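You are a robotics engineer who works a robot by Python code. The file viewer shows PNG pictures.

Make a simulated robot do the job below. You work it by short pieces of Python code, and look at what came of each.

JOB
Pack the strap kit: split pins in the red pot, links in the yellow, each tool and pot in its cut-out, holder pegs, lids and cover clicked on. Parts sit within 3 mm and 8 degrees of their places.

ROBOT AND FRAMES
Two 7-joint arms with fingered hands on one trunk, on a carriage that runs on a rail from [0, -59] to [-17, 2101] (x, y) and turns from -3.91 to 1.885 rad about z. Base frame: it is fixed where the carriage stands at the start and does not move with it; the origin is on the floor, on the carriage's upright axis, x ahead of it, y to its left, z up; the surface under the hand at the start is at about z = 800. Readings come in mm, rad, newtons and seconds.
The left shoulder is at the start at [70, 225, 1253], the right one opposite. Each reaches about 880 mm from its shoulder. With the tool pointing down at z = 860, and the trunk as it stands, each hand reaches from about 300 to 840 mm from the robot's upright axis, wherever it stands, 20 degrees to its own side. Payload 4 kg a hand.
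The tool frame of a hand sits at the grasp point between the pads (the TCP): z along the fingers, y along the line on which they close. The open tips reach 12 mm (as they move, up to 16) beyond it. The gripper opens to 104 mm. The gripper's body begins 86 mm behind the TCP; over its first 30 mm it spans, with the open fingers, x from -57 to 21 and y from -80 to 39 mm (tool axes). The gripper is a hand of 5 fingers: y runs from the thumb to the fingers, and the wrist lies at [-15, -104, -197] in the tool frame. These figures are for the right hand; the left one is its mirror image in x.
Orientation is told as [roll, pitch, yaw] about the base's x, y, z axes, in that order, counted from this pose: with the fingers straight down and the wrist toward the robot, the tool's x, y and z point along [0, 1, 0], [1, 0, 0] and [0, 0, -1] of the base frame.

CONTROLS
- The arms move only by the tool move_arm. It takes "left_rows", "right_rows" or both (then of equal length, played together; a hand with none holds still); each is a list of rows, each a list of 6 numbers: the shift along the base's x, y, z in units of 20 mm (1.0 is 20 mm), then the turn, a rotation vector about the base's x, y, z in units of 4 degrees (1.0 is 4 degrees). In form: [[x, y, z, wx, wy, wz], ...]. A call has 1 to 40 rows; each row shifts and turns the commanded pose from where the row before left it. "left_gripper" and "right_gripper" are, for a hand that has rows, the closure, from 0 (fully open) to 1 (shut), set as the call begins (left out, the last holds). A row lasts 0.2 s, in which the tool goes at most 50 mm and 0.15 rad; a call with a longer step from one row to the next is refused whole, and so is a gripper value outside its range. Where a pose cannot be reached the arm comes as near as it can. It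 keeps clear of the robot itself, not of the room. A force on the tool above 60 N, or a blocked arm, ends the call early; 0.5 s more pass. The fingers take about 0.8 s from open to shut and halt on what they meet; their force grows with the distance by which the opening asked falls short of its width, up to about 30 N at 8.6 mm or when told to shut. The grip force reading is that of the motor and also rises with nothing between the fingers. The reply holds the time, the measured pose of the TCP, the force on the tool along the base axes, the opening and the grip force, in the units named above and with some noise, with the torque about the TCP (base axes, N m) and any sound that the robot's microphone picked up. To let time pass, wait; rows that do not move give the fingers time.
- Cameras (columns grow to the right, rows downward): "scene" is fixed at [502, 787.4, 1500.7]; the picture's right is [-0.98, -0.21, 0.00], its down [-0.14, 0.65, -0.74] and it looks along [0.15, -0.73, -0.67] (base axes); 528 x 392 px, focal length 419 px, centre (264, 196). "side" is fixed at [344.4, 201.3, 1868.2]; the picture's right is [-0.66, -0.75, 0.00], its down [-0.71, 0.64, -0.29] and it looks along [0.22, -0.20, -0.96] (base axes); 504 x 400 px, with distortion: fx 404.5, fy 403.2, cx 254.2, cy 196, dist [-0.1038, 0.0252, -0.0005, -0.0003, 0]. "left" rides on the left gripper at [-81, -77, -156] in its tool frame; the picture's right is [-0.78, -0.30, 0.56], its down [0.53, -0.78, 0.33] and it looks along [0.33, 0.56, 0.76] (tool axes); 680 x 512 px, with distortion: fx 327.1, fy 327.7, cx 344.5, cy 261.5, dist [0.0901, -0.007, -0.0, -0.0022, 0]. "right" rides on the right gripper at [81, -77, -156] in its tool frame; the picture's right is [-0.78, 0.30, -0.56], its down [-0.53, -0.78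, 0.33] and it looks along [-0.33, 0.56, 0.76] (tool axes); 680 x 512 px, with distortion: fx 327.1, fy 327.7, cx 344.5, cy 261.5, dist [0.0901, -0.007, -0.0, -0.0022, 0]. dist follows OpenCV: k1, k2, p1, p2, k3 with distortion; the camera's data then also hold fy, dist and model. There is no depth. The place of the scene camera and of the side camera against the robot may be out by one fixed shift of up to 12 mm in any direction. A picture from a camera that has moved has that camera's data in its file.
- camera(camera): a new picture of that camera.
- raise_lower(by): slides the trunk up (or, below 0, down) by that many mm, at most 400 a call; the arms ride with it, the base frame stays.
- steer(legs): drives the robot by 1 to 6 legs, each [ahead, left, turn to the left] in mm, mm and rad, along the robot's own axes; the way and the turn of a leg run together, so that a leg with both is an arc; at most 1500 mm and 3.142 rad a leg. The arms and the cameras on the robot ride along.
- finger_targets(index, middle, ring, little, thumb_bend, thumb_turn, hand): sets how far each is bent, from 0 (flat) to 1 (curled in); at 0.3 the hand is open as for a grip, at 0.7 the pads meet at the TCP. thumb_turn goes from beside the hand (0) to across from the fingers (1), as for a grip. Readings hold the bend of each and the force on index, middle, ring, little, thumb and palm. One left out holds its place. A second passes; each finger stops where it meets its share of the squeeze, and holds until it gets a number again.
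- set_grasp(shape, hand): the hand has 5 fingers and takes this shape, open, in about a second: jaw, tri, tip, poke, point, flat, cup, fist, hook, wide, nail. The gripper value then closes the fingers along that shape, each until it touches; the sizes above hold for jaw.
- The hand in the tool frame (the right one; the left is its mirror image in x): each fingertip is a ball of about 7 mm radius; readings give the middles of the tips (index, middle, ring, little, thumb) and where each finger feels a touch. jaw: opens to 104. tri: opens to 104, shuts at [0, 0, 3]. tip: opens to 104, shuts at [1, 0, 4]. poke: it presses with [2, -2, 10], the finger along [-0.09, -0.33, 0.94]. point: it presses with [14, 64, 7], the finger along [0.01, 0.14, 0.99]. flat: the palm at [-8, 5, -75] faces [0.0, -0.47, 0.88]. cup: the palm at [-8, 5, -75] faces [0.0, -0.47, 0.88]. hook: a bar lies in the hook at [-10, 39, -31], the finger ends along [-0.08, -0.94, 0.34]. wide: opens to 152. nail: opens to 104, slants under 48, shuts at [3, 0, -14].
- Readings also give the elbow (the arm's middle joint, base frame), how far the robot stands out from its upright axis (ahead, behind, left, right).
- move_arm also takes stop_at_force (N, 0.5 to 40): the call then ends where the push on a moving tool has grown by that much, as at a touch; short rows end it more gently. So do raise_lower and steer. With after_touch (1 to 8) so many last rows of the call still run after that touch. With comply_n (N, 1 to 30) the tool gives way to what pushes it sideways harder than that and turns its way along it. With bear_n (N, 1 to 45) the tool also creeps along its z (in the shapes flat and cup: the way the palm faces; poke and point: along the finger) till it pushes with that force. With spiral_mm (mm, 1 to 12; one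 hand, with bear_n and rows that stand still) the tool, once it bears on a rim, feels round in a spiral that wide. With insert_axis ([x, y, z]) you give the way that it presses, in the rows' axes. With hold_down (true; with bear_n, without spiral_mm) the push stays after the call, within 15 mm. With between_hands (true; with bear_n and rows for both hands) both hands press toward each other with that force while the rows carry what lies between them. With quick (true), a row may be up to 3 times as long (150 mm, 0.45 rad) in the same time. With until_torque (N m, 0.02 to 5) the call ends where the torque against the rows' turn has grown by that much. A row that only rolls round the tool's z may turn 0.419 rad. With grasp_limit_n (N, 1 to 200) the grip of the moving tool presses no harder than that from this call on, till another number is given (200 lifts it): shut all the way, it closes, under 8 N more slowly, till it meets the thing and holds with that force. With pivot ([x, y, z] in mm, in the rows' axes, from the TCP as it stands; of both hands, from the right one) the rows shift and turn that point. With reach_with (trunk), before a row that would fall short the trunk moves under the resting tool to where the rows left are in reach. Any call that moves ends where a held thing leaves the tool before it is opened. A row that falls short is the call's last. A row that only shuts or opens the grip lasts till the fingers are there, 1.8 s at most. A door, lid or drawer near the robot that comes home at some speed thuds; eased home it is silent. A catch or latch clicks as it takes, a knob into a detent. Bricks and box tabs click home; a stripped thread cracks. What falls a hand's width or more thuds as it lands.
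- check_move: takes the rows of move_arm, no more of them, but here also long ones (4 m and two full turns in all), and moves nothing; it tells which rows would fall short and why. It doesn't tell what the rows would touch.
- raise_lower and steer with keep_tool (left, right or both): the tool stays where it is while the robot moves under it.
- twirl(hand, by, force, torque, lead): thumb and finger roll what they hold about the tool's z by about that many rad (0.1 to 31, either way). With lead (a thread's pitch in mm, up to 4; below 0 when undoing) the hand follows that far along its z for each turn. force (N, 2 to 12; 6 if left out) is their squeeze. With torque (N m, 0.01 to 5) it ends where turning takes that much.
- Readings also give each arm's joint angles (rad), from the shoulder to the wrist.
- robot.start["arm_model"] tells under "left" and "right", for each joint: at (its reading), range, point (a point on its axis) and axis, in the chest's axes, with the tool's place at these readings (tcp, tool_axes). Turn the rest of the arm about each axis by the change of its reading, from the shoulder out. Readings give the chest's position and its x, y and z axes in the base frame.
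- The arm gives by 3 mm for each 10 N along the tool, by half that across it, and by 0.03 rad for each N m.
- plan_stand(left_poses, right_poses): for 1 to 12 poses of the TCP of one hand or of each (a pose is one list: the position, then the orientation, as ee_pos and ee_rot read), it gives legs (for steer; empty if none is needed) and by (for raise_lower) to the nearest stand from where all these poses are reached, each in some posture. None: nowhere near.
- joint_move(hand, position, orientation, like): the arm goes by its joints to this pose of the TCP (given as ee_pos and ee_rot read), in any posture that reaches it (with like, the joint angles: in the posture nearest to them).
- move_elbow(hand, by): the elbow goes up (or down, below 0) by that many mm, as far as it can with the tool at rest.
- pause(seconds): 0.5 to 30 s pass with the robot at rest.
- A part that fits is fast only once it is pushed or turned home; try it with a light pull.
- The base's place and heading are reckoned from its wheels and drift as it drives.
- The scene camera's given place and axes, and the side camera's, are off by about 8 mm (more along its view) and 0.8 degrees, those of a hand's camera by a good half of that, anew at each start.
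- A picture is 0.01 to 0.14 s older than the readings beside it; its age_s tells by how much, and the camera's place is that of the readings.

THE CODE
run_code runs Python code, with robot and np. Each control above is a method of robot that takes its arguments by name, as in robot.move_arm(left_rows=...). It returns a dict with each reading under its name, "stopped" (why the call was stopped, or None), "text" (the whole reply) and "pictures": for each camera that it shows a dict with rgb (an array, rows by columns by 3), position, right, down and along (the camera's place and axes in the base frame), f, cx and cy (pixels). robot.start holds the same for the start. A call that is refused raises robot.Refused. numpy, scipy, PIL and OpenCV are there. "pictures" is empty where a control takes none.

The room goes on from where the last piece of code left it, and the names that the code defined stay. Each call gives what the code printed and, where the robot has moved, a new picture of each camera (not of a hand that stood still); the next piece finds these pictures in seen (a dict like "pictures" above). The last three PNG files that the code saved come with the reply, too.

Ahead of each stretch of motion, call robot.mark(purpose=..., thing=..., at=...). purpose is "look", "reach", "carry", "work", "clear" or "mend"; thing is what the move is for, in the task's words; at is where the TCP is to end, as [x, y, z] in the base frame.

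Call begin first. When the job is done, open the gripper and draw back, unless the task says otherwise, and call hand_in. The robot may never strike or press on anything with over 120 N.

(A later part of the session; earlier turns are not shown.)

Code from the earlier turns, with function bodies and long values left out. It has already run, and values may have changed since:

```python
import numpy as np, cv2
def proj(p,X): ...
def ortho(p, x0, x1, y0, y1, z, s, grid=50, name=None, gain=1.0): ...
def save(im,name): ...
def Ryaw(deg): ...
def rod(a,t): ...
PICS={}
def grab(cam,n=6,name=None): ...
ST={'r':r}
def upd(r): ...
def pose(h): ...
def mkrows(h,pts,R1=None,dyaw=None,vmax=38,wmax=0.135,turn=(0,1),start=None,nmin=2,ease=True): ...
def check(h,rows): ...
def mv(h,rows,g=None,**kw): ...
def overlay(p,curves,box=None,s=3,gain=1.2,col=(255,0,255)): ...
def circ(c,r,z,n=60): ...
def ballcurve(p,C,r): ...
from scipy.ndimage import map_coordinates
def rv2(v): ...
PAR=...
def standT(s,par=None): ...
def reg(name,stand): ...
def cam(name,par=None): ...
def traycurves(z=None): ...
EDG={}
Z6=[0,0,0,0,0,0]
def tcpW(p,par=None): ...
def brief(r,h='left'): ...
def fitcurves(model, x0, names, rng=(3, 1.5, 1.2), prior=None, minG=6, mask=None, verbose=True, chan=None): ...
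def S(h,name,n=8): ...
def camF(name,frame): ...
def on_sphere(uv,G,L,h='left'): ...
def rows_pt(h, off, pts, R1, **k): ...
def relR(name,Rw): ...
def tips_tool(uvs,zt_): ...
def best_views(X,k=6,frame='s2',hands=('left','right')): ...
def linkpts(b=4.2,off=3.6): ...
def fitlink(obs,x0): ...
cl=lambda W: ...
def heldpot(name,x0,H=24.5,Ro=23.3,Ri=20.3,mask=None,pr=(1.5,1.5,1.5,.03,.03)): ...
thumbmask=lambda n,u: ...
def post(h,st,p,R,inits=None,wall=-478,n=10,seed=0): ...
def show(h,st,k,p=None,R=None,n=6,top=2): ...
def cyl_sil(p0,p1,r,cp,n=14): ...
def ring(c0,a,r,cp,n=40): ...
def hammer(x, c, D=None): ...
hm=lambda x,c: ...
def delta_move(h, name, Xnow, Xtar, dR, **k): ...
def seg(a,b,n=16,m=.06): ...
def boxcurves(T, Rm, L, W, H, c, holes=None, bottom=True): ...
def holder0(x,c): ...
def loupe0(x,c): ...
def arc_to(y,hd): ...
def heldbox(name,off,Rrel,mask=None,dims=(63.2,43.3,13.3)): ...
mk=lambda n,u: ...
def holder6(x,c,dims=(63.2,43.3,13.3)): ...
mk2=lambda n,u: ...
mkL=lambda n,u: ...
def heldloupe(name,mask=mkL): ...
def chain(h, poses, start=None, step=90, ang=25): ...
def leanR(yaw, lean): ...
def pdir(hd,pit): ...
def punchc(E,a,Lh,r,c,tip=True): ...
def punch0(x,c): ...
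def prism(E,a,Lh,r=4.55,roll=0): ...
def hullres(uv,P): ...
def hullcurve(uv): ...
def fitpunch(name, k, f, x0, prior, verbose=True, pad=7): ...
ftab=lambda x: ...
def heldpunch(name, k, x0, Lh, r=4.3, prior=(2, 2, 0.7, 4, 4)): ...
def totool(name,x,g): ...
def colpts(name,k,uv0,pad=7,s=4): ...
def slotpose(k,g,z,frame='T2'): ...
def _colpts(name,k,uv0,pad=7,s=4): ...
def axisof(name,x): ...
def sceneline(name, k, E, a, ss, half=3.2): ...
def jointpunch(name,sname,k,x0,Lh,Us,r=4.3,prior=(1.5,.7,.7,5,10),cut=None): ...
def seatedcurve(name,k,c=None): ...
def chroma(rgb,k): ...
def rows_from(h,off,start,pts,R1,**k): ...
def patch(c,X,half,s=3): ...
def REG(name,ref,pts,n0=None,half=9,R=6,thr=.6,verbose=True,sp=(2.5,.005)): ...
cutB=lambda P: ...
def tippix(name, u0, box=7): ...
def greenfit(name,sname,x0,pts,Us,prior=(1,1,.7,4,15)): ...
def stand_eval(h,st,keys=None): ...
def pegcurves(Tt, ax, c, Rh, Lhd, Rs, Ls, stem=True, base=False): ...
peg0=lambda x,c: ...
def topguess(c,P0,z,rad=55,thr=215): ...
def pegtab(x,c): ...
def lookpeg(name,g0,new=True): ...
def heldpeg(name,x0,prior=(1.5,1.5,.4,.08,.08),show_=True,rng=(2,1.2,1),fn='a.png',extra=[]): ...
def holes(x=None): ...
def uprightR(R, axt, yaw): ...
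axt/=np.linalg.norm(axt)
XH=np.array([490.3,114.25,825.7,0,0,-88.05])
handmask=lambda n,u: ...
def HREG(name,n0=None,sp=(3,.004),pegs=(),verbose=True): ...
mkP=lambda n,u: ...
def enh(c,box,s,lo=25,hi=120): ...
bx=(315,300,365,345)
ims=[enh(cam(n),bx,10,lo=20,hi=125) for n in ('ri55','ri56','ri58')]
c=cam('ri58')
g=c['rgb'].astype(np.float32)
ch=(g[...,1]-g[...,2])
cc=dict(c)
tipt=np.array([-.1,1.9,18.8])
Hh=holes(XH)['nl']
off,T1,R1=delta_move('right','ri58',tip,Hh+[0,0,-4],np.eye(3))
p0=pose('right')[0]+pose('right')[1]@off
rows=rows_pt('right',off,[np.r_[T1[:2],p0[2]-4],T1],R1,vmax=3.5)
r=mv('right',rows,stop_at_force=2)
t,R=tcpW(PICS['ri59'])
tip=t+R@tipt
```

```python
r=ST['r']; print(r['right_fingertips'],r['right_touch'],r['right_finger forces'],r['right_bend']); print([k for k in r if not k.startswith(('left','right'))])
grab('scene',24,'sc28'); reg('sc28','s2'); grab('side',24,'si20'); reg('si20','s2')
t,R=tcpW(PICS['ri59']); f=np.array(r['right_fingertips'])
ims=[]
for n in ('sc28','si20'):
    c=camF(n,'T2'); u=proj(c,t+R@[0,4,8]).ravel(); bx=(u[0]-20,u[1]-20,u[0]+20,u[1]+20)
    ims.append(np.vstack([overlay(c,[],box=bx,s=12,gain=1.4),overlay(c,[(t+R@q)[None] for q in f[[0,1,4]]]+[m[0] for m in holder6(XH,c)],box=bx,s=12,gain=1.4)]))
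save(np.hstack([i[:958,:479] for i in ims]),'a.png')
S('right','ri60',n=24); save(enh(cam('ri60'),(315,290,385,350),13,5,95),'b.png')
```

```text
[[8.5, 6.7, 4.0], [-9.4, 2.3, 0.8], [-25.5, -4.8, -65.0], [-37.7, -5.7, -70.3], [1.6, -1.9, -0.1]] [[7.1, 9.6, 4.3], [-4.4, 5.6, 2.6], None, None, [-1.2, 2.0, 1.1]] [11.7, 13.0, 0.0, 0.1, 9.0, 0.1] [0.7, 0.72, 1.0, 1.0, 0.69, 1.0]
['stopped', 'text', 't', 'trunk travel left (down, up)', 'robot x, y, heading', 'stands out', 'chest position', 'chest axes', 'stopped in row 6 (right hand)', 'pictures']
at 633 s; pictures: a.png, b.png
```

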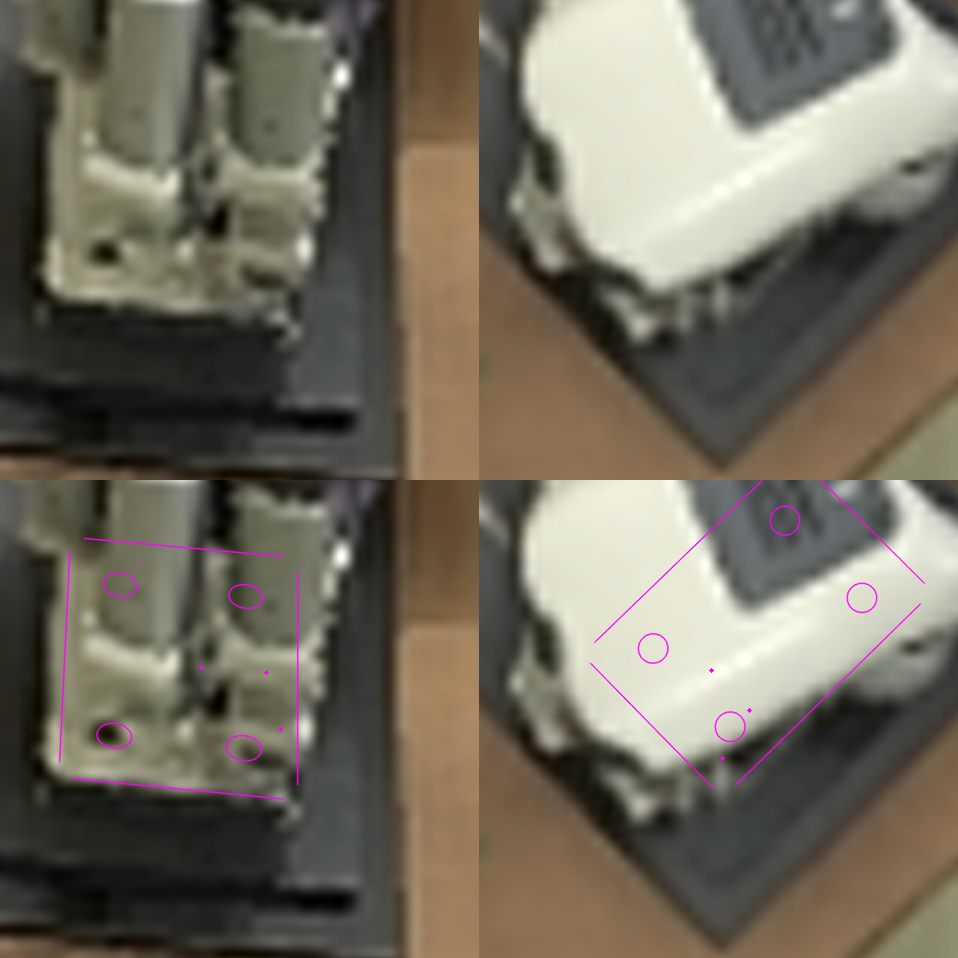

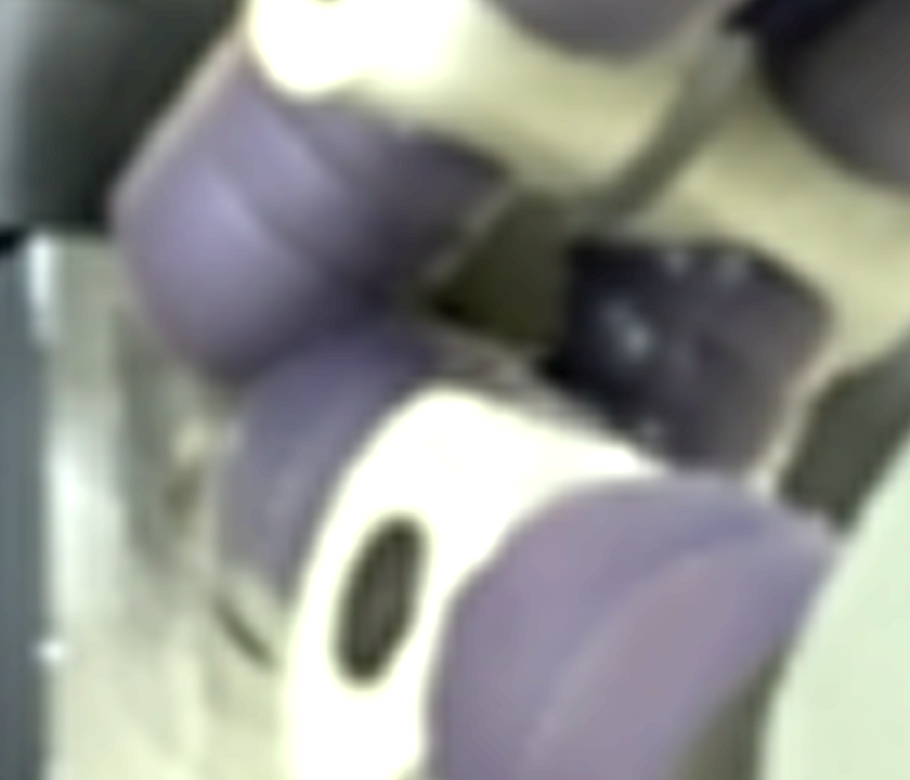

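```python
PAR['n_ri60']=PAR['n_ri59'].copy(); c=cam('ri60'); t,R=tcpW(PICS['ri60']); ims=[]
bx=(318,295,368,345)
base=enh(c,bx,9.6,10,110); cc=dict(c); cc['rgb']=(np.clip((c['rgb'].astype(np.float32)-10)/100,0,1)*255).astype(np.uint8)
hole=circ(Hh,3.2,Hh[2])
for tl in (0,12,24):
    a_=rv2([np.radians(tl),0,0])@np.array([0,0,-1.]); Tt=np.array([-.7,8,3.])+a_*3.3; tp=Tt-a_*18.8
    cv=[m_[0] for m_ in pegcurves(t+R@Tt,R@a_,c,5.9,10.8,2.95,8,stem=False)]+[ring(t+R@tp,R@a_,2.95,c['position'],24)[0]]
    ims.append(overlay(cc,cv,box=bx,s=9.6,gain=1.0)); print(tl,(t+R@tp).round(1))
ims.append(overlay(cc,[hole],box=bx,s=9.6,gain=1.0))
save(np.vstack([np.hstack(ims[:2]),np.hstack(ims[2:])]),'a.png'); print(Hh)
```

```text
0 [481.4 139.2 824. ]
12 [480.2 136.1 824.1]
24 [479.1 133.2 824.9]
[477.77278629 133.64496369 825.7       ]
at 633 s; pictures: a.png
```

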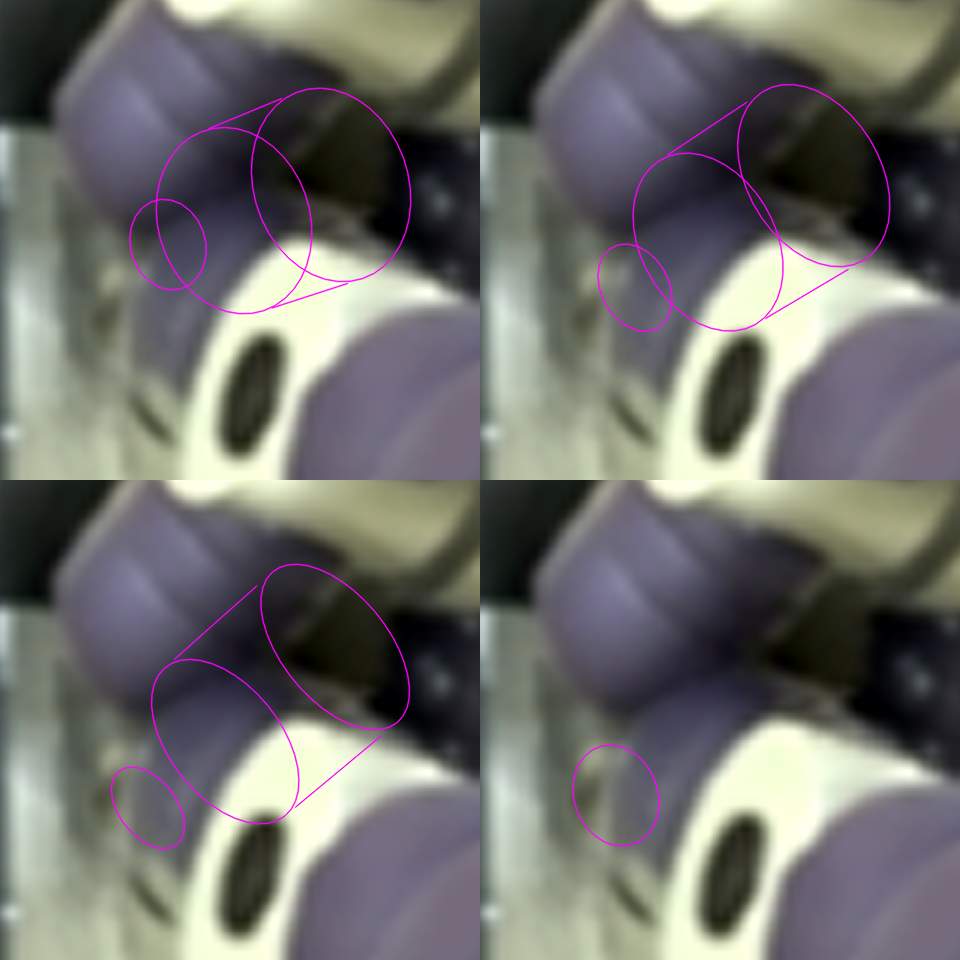

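```python
robot.mark(purpose='mend',thing='holder peg',at=[463,122,833])
tl=17; a_=rv2([np.radians(tl),0,0])@np.array([0,0,-1.]); Tt=np.array([-.7,8,3.])+a_*3.3; tipt=Tt-a_*18.8
t,R=tcpW(PICS['ri60']); tip=t+R@tipt; v=R@a_; w=np.cross(v,[0,0,1.]); dR=rod(w/np.linalg.norm(w),np.arcsin(np.linalg.norm(w))); print(tip.round(1),np.degrees(np.arcsin(np.linalg.norm(w))))
tgt=tip+[-.8,-.8,0.2]
off,T1,R1=delta_move('right','ri60',tip,tgt,dR)
rows=rows_pt('right',off,[T1],R1,wmax=.05); t_=check('right',rows); print(len(rows),t_[:100])
if t_.startswith('every'):
    r=mv('right',rows,stop_at_force=4); brief(r,'right'); print(r['right_fingertips'],r['right_joint angles'])
    S('right','ri61',n=20); HREG('ri61',n0=PAR['n_ri59'],pegs=('nl','fl')); t,R=tcpW(PICS['ri61']); print('tip',(t+R@tipt).round(1),'hole',Hh.round(1),(R@a_).round(3))
    c=cam('ri61'); cc=dict(c); cc['rgb']=(np.clip((c['rgb'].astype(np.float32)-10)/140,0,1)*255).astype(np.uint8)
    bx=(312,295,362,345); save(np.hstack([overlay(cc,[],box=bx,s=9.6,gain=1.0),overlay(cc,[hole,ring(t+R@tipt,R@a_,2.95,c['position'],24)[0]],box=bx,s=9.6,gain=1.0)]),'a.png')
```

```text
[479.8 134.9 824.4] 13.37826262900188
7 every row is in reach
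right fingertips at the last pose, as now bent (base frame): [[459.0, 137.0, 8
634.9 stop None | pos [465.5, 126.4, 837.0] w 3.3 g 13.7 ff [11.2, 12.6, 8.8] dist 11.8 tips [8.5, 6.7, 4.0] [1.6, -1.9, -0.1] F [0.1, 0.0, 0.2] touch [[6.9, 10.5, 3.9], [-4.0, 5.2, 2.5], None, None, [-0.4, 2.0, 1.9]] {}
[[8.5, 6.7, 4.0], [-9.4, 2.3, 0.8], [-25.5, -4.8, -65.0], [-37.7, -5.7, -70.3], [1.6, -1.9, -0.1]] [1.644, 2.433, -2.267, 2.169, 2.244, -0.508, -1.433]
fit [1.1, -0.21, 0.52, -0.0, -0.0, 0.0] n 55 med 0.18
ri61 n [0.9088, -2.5522, 1.5958, 0.0015, 0.0034, 0.0076]
tip [479.1 133.  824.1] hole [477.8 133.6 825.7] [ 0.006 -0.004  1.   ]
at 635 s; pictures: scene, right, side, a.png
```

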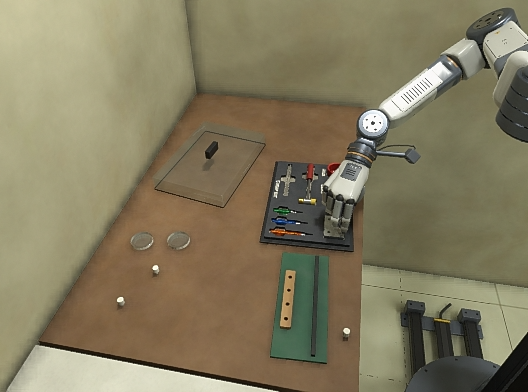

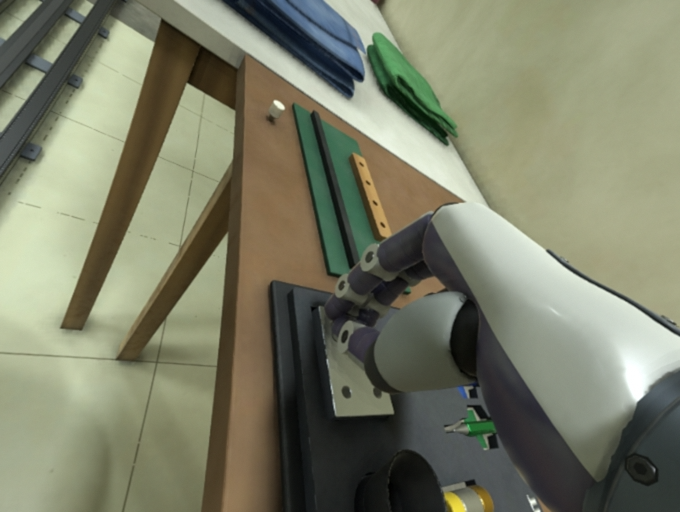

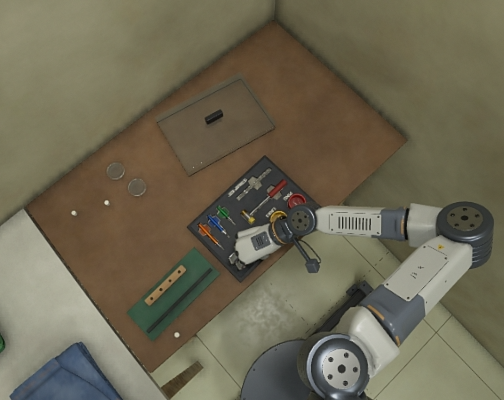

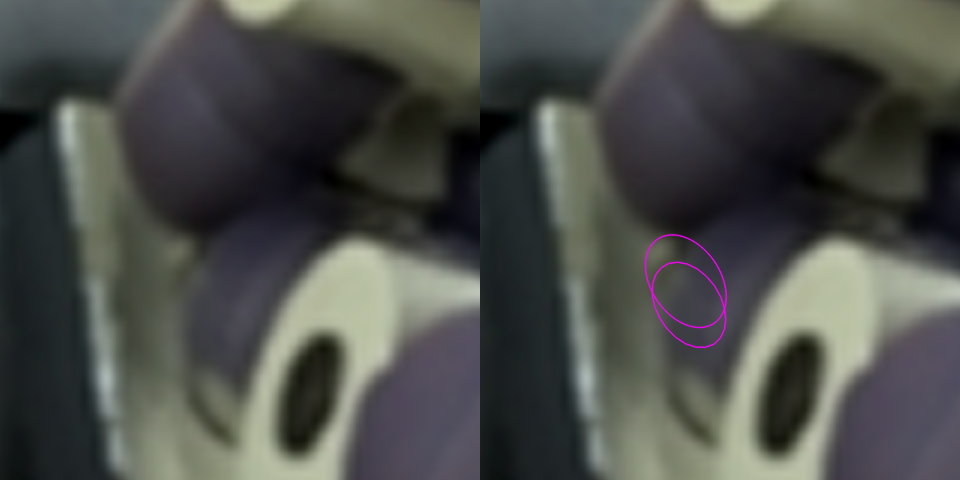

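```python
grab('scene',40,'sc29'); reg('sc29','s2')
t,R=tcpW(PICS['ri61']); f=np.array(ST['r']['right_fingertips']); c=camF('sc29','T2'); u=proj(c,t+R@[0,4,8]).ravel(); bx=(u[0]-16,u[1]-18,u[0]+16,u[1]+14)
cc=dict(c); cc['rgb']=(np.clip((c['rgb'].astype(np.float32)-20)/160,0,1)*255).astype(np.uint8)
cv=[m_[0] for m_ in pegcurves(t+R@Tt,R@a_,c,5.9,10.8,2.95,8,stem=False)]
i1=overlay(cc,[],box=bx,s=15,gain=1.0); i2=overlay(cc,[ballcurve(c,t+R@q,7) for q in f[[0,1]]]+[m[0] for m in holder6(XH,c)]+cv,box=bx,s=15,gain=1.0)
c=cam('ri61'); cc=dict(c); cc['rgb']=(np.clip((c['rgb'].astype(np.float32)-10)/90,0,1)*255).astype(np.uint8); bx=(325,290,375,340)
cv=[m_[0] for m_ in pegcurves(t+R@Tt,R@a_,c,5.9,10.8,2.95,8,stem=False)]
i3=overlay(cc,[],box=bx,s=9.6,gain=1.0); i4=overlay(cc,[ballcurve(c,t+R@q,7) for q in f[[0,1,4]]]+cv[:1],box=bx,s=9.6,gain=1.0)
save(np.vstack([np.hstack([i1[:479,:479],i2[:479,:479]]),np.hstack([i3[:479,:479],i4[:479,:479]])]),'a.png')
```

```text
at 635 s; pictures: a.png
```

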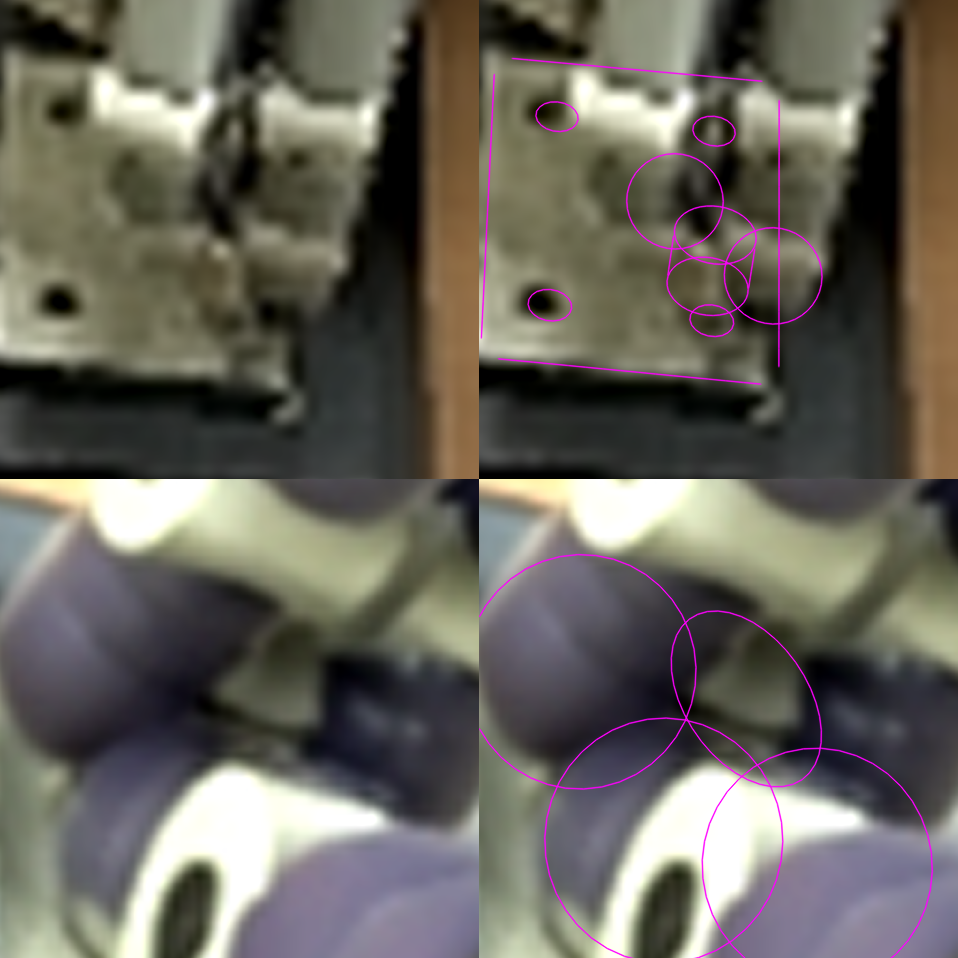

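```python
z0=pose('right')[0][2]
r=mv('right',[[0,0,-1.5/20,0,0,0]]*4,stop_at_force=2.5); brief(r,'right'); print('went',z0-pose('right')[0][2],r['right_fingertips'],r['right_moment'])
S('right','ri62',n=20); HREG('ri62',n0=PAR['n_ri61'],pegs=('nl','fl')); t,R=tcpW(PICS['ri62']); print('tip',(t+R@tipt).round(1),'hole',Hh.round(1),(R@a_).round(3))
def pegviews(name,sname):
    grab('scene',30,sname); reg(sname,'s2'); t,R=tcpW(PICS[name]); c=camF(sname,'T2'); u=proj(c,Hh+[0,0,8]).ravel(); bx=(u[0]-16,u[1]-20,u[0]+16,u[1]+12)
    cc=dict(c); cc['rgb']=(np.clip((c['rgb'].astype(np.float32)-20)/160,0,1)*255).astype(np.uint8); i1=overlay(cc,[],box=bx,s=15,gain=1.0)
    c=cam(name); cc=dict(c); cc['rgb']=(np.clip((c['rgb'].astype(np.float32)-10)/110,0,1)*255).astype(np.uint8); i3=overlay(cc,[circ(Hh,3.2,Hh[2])],box=(315,290,375,350),s=8,gain=1.0)
    save(np.hstack([i1[:479,:479],i3[:479,:479]]),'a.png')
pegviews('ri62','sc30')
```

```text
636.2 stop stopped in row 4 (right hand): the force on the tool changed by as much as was asked; the commanded pose now lies on the row's line, as far along as the tool got | pos [464.1, 127.0, 833.3] w 3.3 g 13.8 ff [11.8, 13.3, 8.8] dist 11.8 tips [8.5, 6.7, 4.0] [1.6, -1.9, -0.1] F [0.5, 0.3, -1.0] touch [[7.2, 9.3, 4.4], [-3.9, 6.6, 2.0], None, None, [-0.9, 1.8, 0.7]] {}
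went 3.7000000000000455 [[8.5, 6.7, 4.0], [-9.4, 2.3, 0.8], [-25.5, -4.8, -65.0], [-37.7, -5.7, -70.3], [1.6, -1.9, -0.1]] [-0.01, 0.0, -0.02]
fit [-1.89, 1.85, 0.12, 0.0, 0.0, -0.01] n 50 med 0.12
ri62 n [2.8498, -4.3503, 1.4783, 0.0014, 0.0034, 0.0134]
tip [479.  131.7 821. ] hole [477.8 133.6 825.7] [ 0.006 -0.003  1.   ]
at 636 s; pictures: scene, right, side, a.png
```

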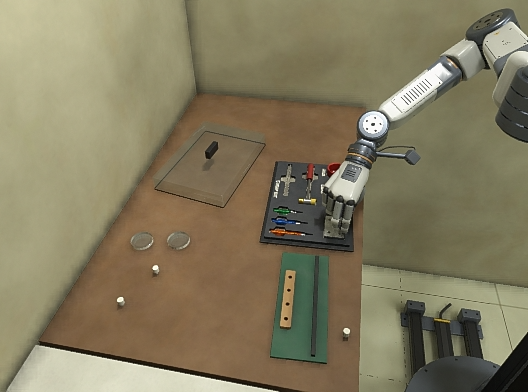

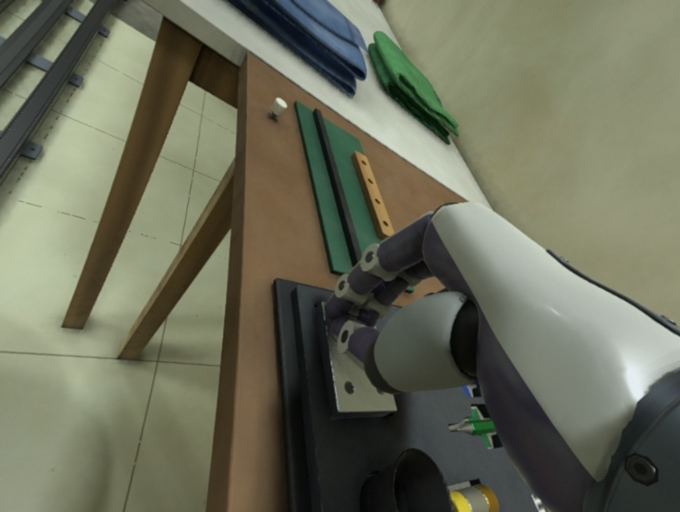

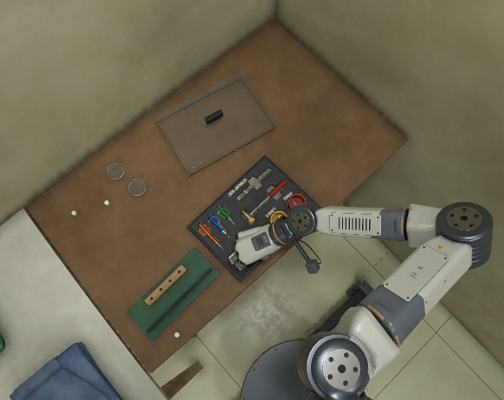

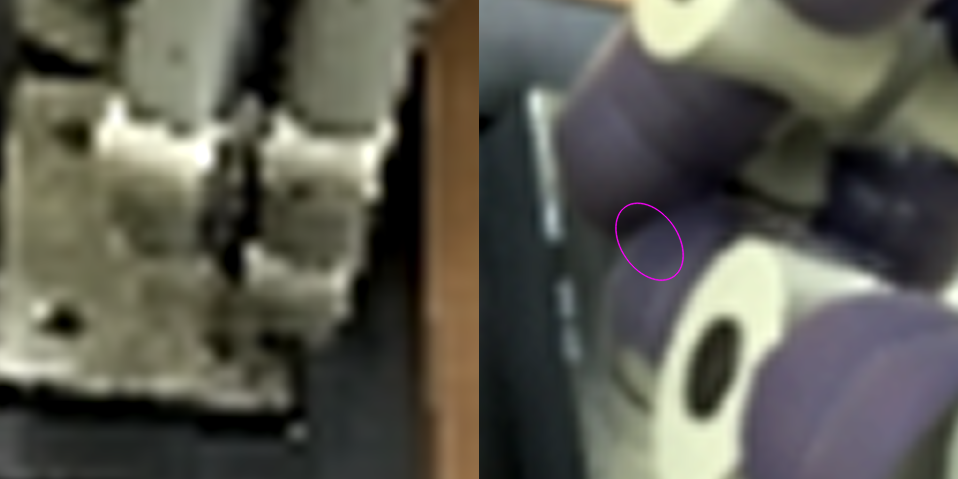

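```python
ims=[]
for n in ('ri58','ri59','ri61','ri62'):
    c=cam(n); im=ortho(c,440,560,60,180,818,4,grid=0,gain=1.7); ims.append(im)
save(np.vstack([np.hstack(ims[:2]),np.hstack(ims[2:])]),'a.png')
def pshift(n,ref,X,half=7,R_=5):
    T=patch(cam(ref),np.array(X,float),half); I=patch(cam(n),np.array(X,float),half+R_); m=cv2.matchTemplate(I,T,cv2.TM_CCOEFF_NORMED); i,j=np.unravel_index(m.argmax(),m.shape)
    if min(i,j)==0 or max(i,j)==m.shape[0]-1: return None
    di=.5*(m[i-1,j]-m[i+1,j])/(m[i-1,j]-2*m[i,j]+m[i+1,j]); dj=.5*(m[i,j-1]-m[i,j+1])/(m[i,j-1]-2*m[i,j]+m[i,j+1])
    return round(R_-(i+di)/3,1),round(R_-(j+dj)/3,1),round(float(m.max()),2)
for n in ('ri59','ri61','ri62'):
    print(n,[pshift(n,'ri58',X) for X in ((479,94,825.7),(469.5,82,825.7),(454,157,818),(445,166,809),(596,77,818),(570,76,818))])
t,R=tcpW(PICS['ri62']); print([(t+R@q).round(1).tolist() for q in f[[0,1,4]]])
```

```text
ri59 [(np.float64(0.1), np.float64(-0.0), 0.98), (np.float64(-0.0), np.float64(-0.0), 0.97), (np.float64(0.2), np.float64(-0.7), 0.96), (np.float64(0.3), np.float64(-0.2), 0.98), (np.float64(-0.3), np.float64(-0.1), 0.96), (np.float64(-0.3), np.float64(-0.1), 0.94)]
ri61 [(np.float64(0.2), np.float64(-0.0), 0.94), (np.float64(-0.3), np.float64(-0.1), 0.94), (np.float64(0.4), np.float64(-1.6), 0.74), (np.float64(0.4), np.float64(-0.0), 0.94), (np.float64(0.1), np.float64(-0.3), 0.82), (np.float64(-0.1), np.float64(-0.7), 0.51)]
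ri62 [(np.float64(0.2), np.float64(-0.1), 0.96), (np.float64(-0.4), np.float64(-0.0), 0.9), (np.float64(1.0), np.float64(-2.8), 0.74), (np.float64(0.9), np.float64(-1.4), 0.94), (np.float64(0.7), np.float64(-0.9), 0.83), (np.float64(3.3), np.float64(-0.9), 0.55)]
[[470.1, 134.0, 835.2], [485.1, 122.9, 836.9], [473.3, 122.8, 836.6]]
at 636 s; pictures: a.png
```

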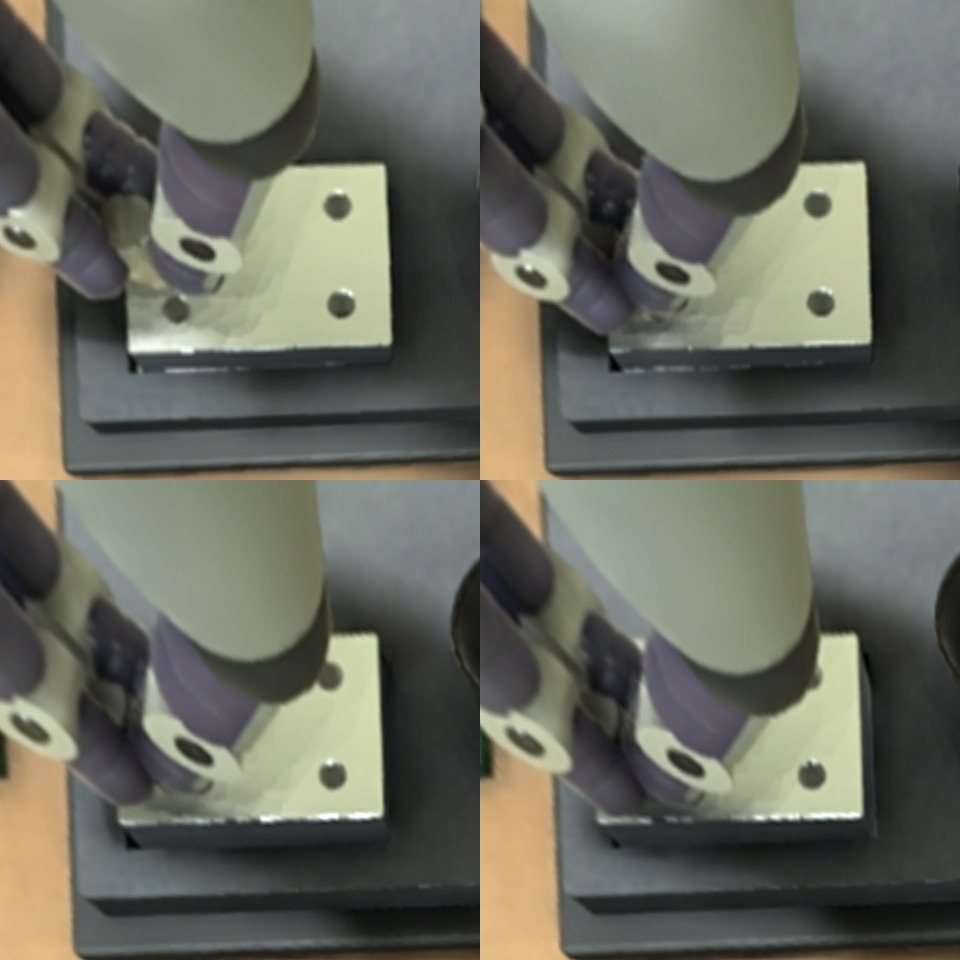

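```python
robot.mark(purpose='work',thing='holder peg',at=[464,127,830])
z0=pose('right')[0][2]
r=mv('right',[Z6]*5,bear_n=7,insert_axis=[0,0,-1]); brief(r,'right'); print('went',z0-pose('right')[0][2],r['right_fingertips'],r['right_moment']); print([l for l in r['text'].split('\n') if not l.startswith(('left','right'))])
S('right','ri63',n=20); HREG('ri63',n0=PAR['n_ri62'],pegs=('nl','fl')); t,R=tcpW(PICS['ri63']); print('tip',(t+R@tipt).round(1),'hole',Hh.round(1),(R@a_).round(3))
pegviews('ri63','sc31')
```

```text
637.3 stop None | pos [464.1, 125.8, 832.7] w 3.2 g 14.1 ff [10.5, 13.6, 11.1] dist 11.8 tips [8.5, 6.7, 4.0] [1.6, -1.9, -0.1] F [0.37, -1.15, 4.71] touch [[6.8, 8.8, 4.1], [-4.3, 7.4, 2.3], None, None, [0.0, 1.9, 1.6]] {}
went 0.599999999999909 [[8.5, 6.7, 4.0], [-9.4, 2.3, 0.8], [-25.5, -4.8, -65.0], [-37.7, -5.7, -70.3], [1.6, -1.9, -0.1]] [0.02, 0.02, 0.0]
['t: 637.3', 'trunk travel left (down, up): [-679.0, 261.0]', 'robot x, y, heading: [-3.3, 269.3, 0.778]', 'stands out: [1520.0, 473.0, 1560.0, 569.0]', 'chest position: [-3.0, 269.3, 1184.0]', 'chest axes: [[0.7116, 0.7026, 0.0005], [-0.7026, 0.7116, -0.0004], [-0.0006, 0.0, 1.0]]']
fit [0.17, -1.59, 0.72, -0.0, -0.0, 0.0] n 47 med 0.14
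ri63 n [2.6431, -2.7682, 0.7541, 0.0024, 0.0035, 0.0134]
tip [479.3 132.  819.4] hole [477.8 133.6 825.7] [ 0.004 -0.006  1.   ]
at 637 s; pictures: scene, side, a.png
```

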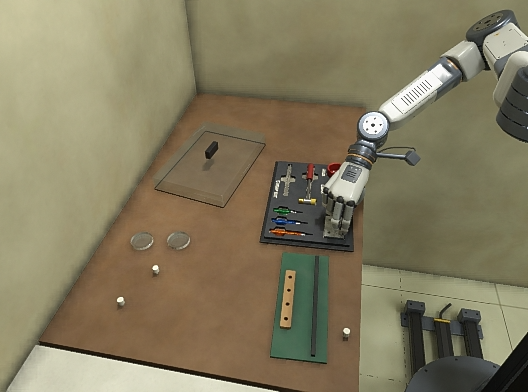

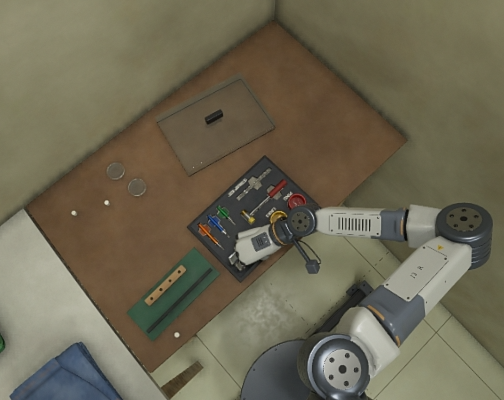

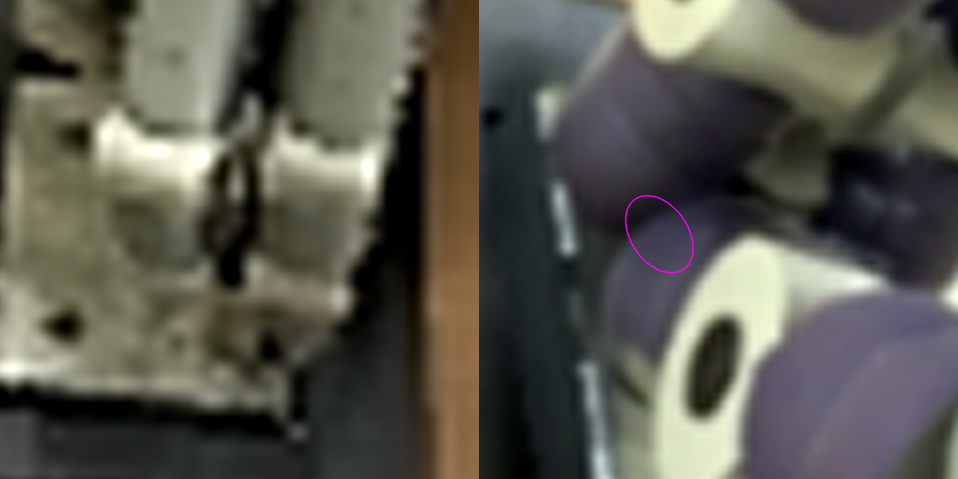

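```python
def extra(r): return [l for l in r['text'].split('\n') if not l.startswith(('left','right','t:','trunk','robot x','stands','chest'))]
z0=pose('right')[0][2]
r=mv('right',[Z6]*6,bear_n=14,insert_axis=[0,0,-1]); brief(r,'right'); print('went',z0-pose('right')[0][2],r['right_fingertips'],r['right_moment']); print(extra(r))
S('right','ri64',n=20); HREG('ri64',n0=PAR['n_ri63'],pegs=('nl','fl')); t,R=tcpW(PICS['ri64']); print('tip',(t+R@tipt).round(1),'hole',Hh.round(1),(R@a_).round(3))
pegviews('ri64','sc32')
```

```text
638.8 stop None | pos [464.4, 126.2, 831.6] w 3.4 g 13.8 ff [10.0, 13.2, 19.0] dist 11.6 tips [8.5, 6.7, 4.0] [0.4, -0.7, 0.3] F [0.07, -2.91, 11.83] touch [[7.2, 10.2, 2.9], [-3.9, 6.9, 2.0], None, None, [2.8, -0.4, 4.6]] {}
went 1.1000000000000227 [[8.5, 6.7, 4.0], [-8.2, 4.2, 0.5], [-25.5, -4.8, -65.0], [-37.7, -5.7, -70.3], [0.4, -0.7, 0.3]] [0.06, 0.05, -0.01]
[]
fit [-0.23, 1.31, 0.02, -0.0, -0.0, 0.0] n 46 med 0.17
ri64 n [2.9027, -4.073, 0.7388, 0.0029, 0.0039, 0.013]
tip [479.5 131.9 818.4] hole [477.8 133.6 825.7] [ 0.003 -0.007  1.   ]
at 639 s; pictures: scene, side, a.png
```

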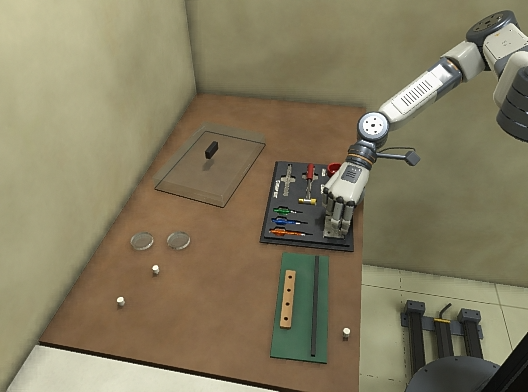

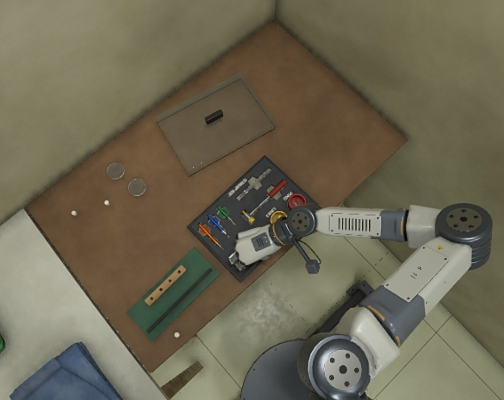

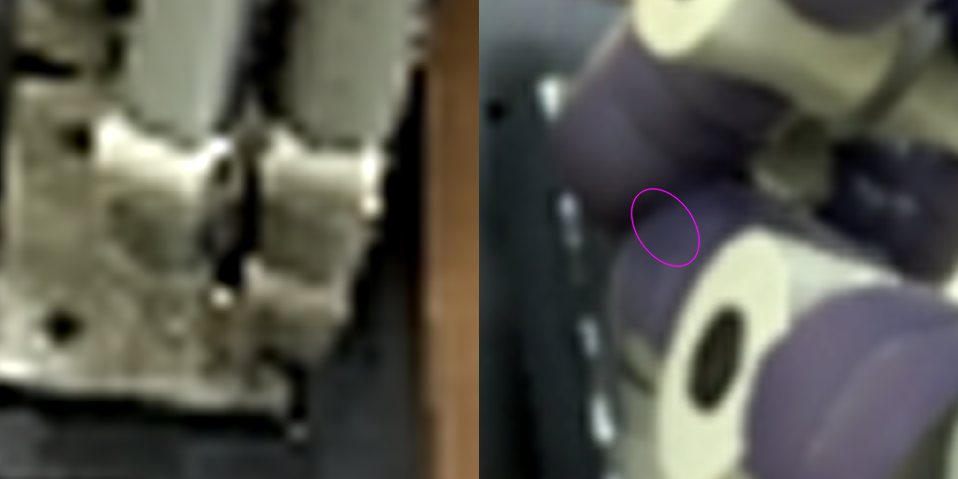

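```python
robot.mark(purpose='mend',thing='holder peg',at=[458,119,845])
r=upd(robot.finger_targets(middle=0.82,hand='right')); brief(r,'right'); print(r['right_fingertips'],r['right_bend'],r['right_finger forces'],extra(r))
S('right','ri65',n=20); HREG('ri65',n0=PAR['n_ri64'],pegs=('nl','fl'))
pegviews('ri65','sc33')
```

```text
639.7 stop None | pos [463.7, 126.6, 831.4] w 0.1 g 9.9 ff [8.2, 0.0, 12.0] dist 11.4 tips [9.4, 6.1, 3.3] [0.6, -0.1, -0.3] F [-0.83, -3.68, 12.58] touch [[9.7, 8.0, 10.1], None, None, None, [2.7, 2.7, 5.5]] {}
[[9.4, 6.1, 3.3], [-10.3, 5.0, 1.4], [-25.5, -4.8, -65.0], [-37.7, -5.7, -70.3], [0.6, -0.1, -0.3]] [0.7, 0.71, 1.0, 1.0, 0.73, 1.0] [8.2, 0.0, 0.0, 0.0, 12.0, 0.1] []
fit [0.57, 0.72, -0.47, -0.0, -0.0, 0.0] n 45 med 0.1
ri65 n [2.3523, -4.8059, 1.2122, 0.0033, 0.0044, 0.0116]
at 640 s; pictures: scene, right, side, a.png
```

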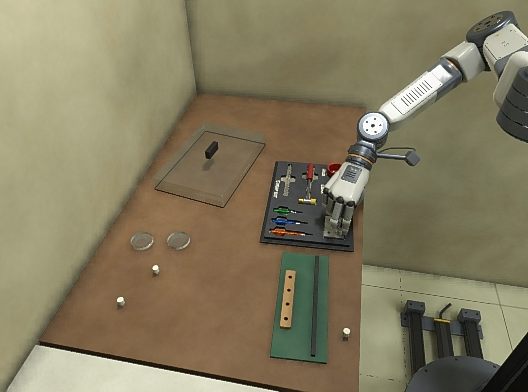

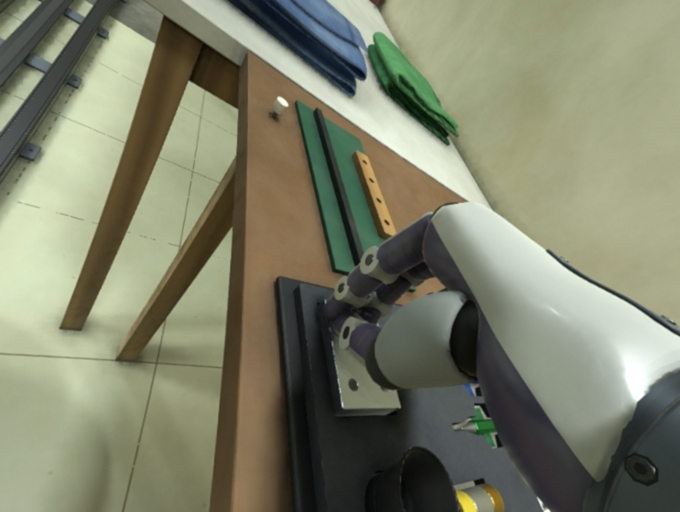

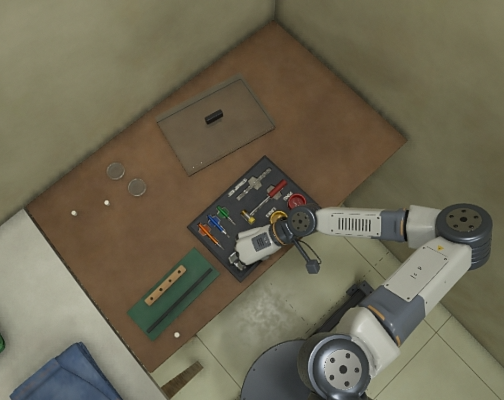

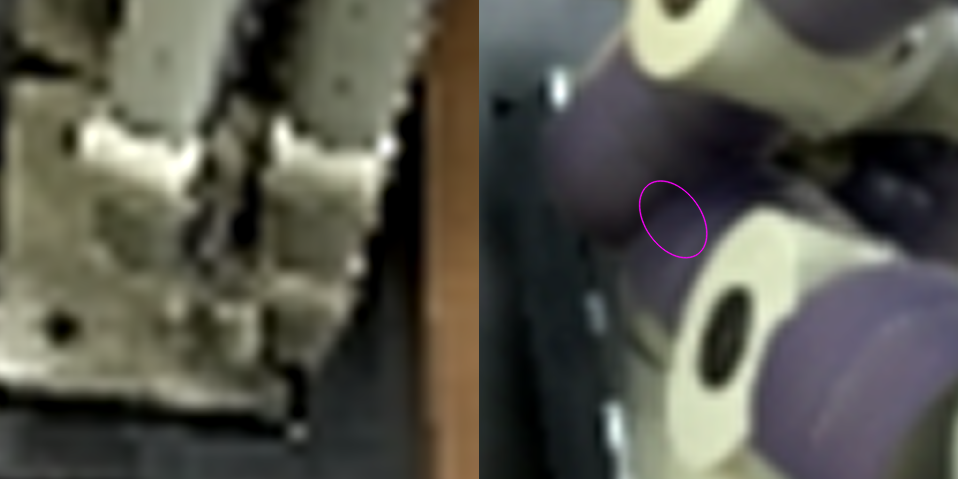

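```python
p0,Rs=pose('right')
rows=[[-.5/20,-1/20,4/20,0,0,0],[-2/20,-3/20,4/20,0,0,0]]
r=mv('right',rows); brief(r,'right')
p0,Rs=pose('right')
rows=mkrows('right',[p0+[0,0,10],p0+[8,8,22]],Ryaw(60),wmax=.1)
r=mv('right',rows,1-30/104); brief(r,'right')
S('right','ri66',n=12); HREG('ri66',n0=PAR['n_ri58'],pegs=('nl',))
c=cam('ri66'); save(overlay(c,[circ(Hh,3.2,Hh[2])],box=(260,260,420,420),s=6,gain=1.5),'b.png')
pegviews('ri66','sc34')
```

```text
640.8 stop stopped in row 2 (right hand): the held thing left the tool; the commanded pose is now the measured one | pos [462.9, 122.0, 834.2] w 0.1 g 0.1 ff [0.0, 0.1, 0.1] dist 10.0 tips [9.1, 4.4, 3.3] [0.4, 0.8, 0.0] F [1.4, 0.0, -1.1] touch None {}
642.5 stop None | pos [465.6, 134.3, 858.5] w 30.8 g 0.0 ff [10.8, 0.1, 0.4] dist 48.8 tips [8.0, 25.2, 3.7] [-0.2, -22.9, 3.3] F [-7.6, 1.6, 7.7] touch [[3.2, 26.0, 11.8], None, None, None, [-4.5, -18.4, 1.9]] {}
fit [-0.32, 2.47, -1.19, -0.0, 0.0, 0.0] n 43 med 0.11
ri66 n [1.8314, -4.6348, 3.8507, -0.0015, 0.0021, 0.0071]
at 643 s; pictures: scene, right, side, b.png, a.png
```

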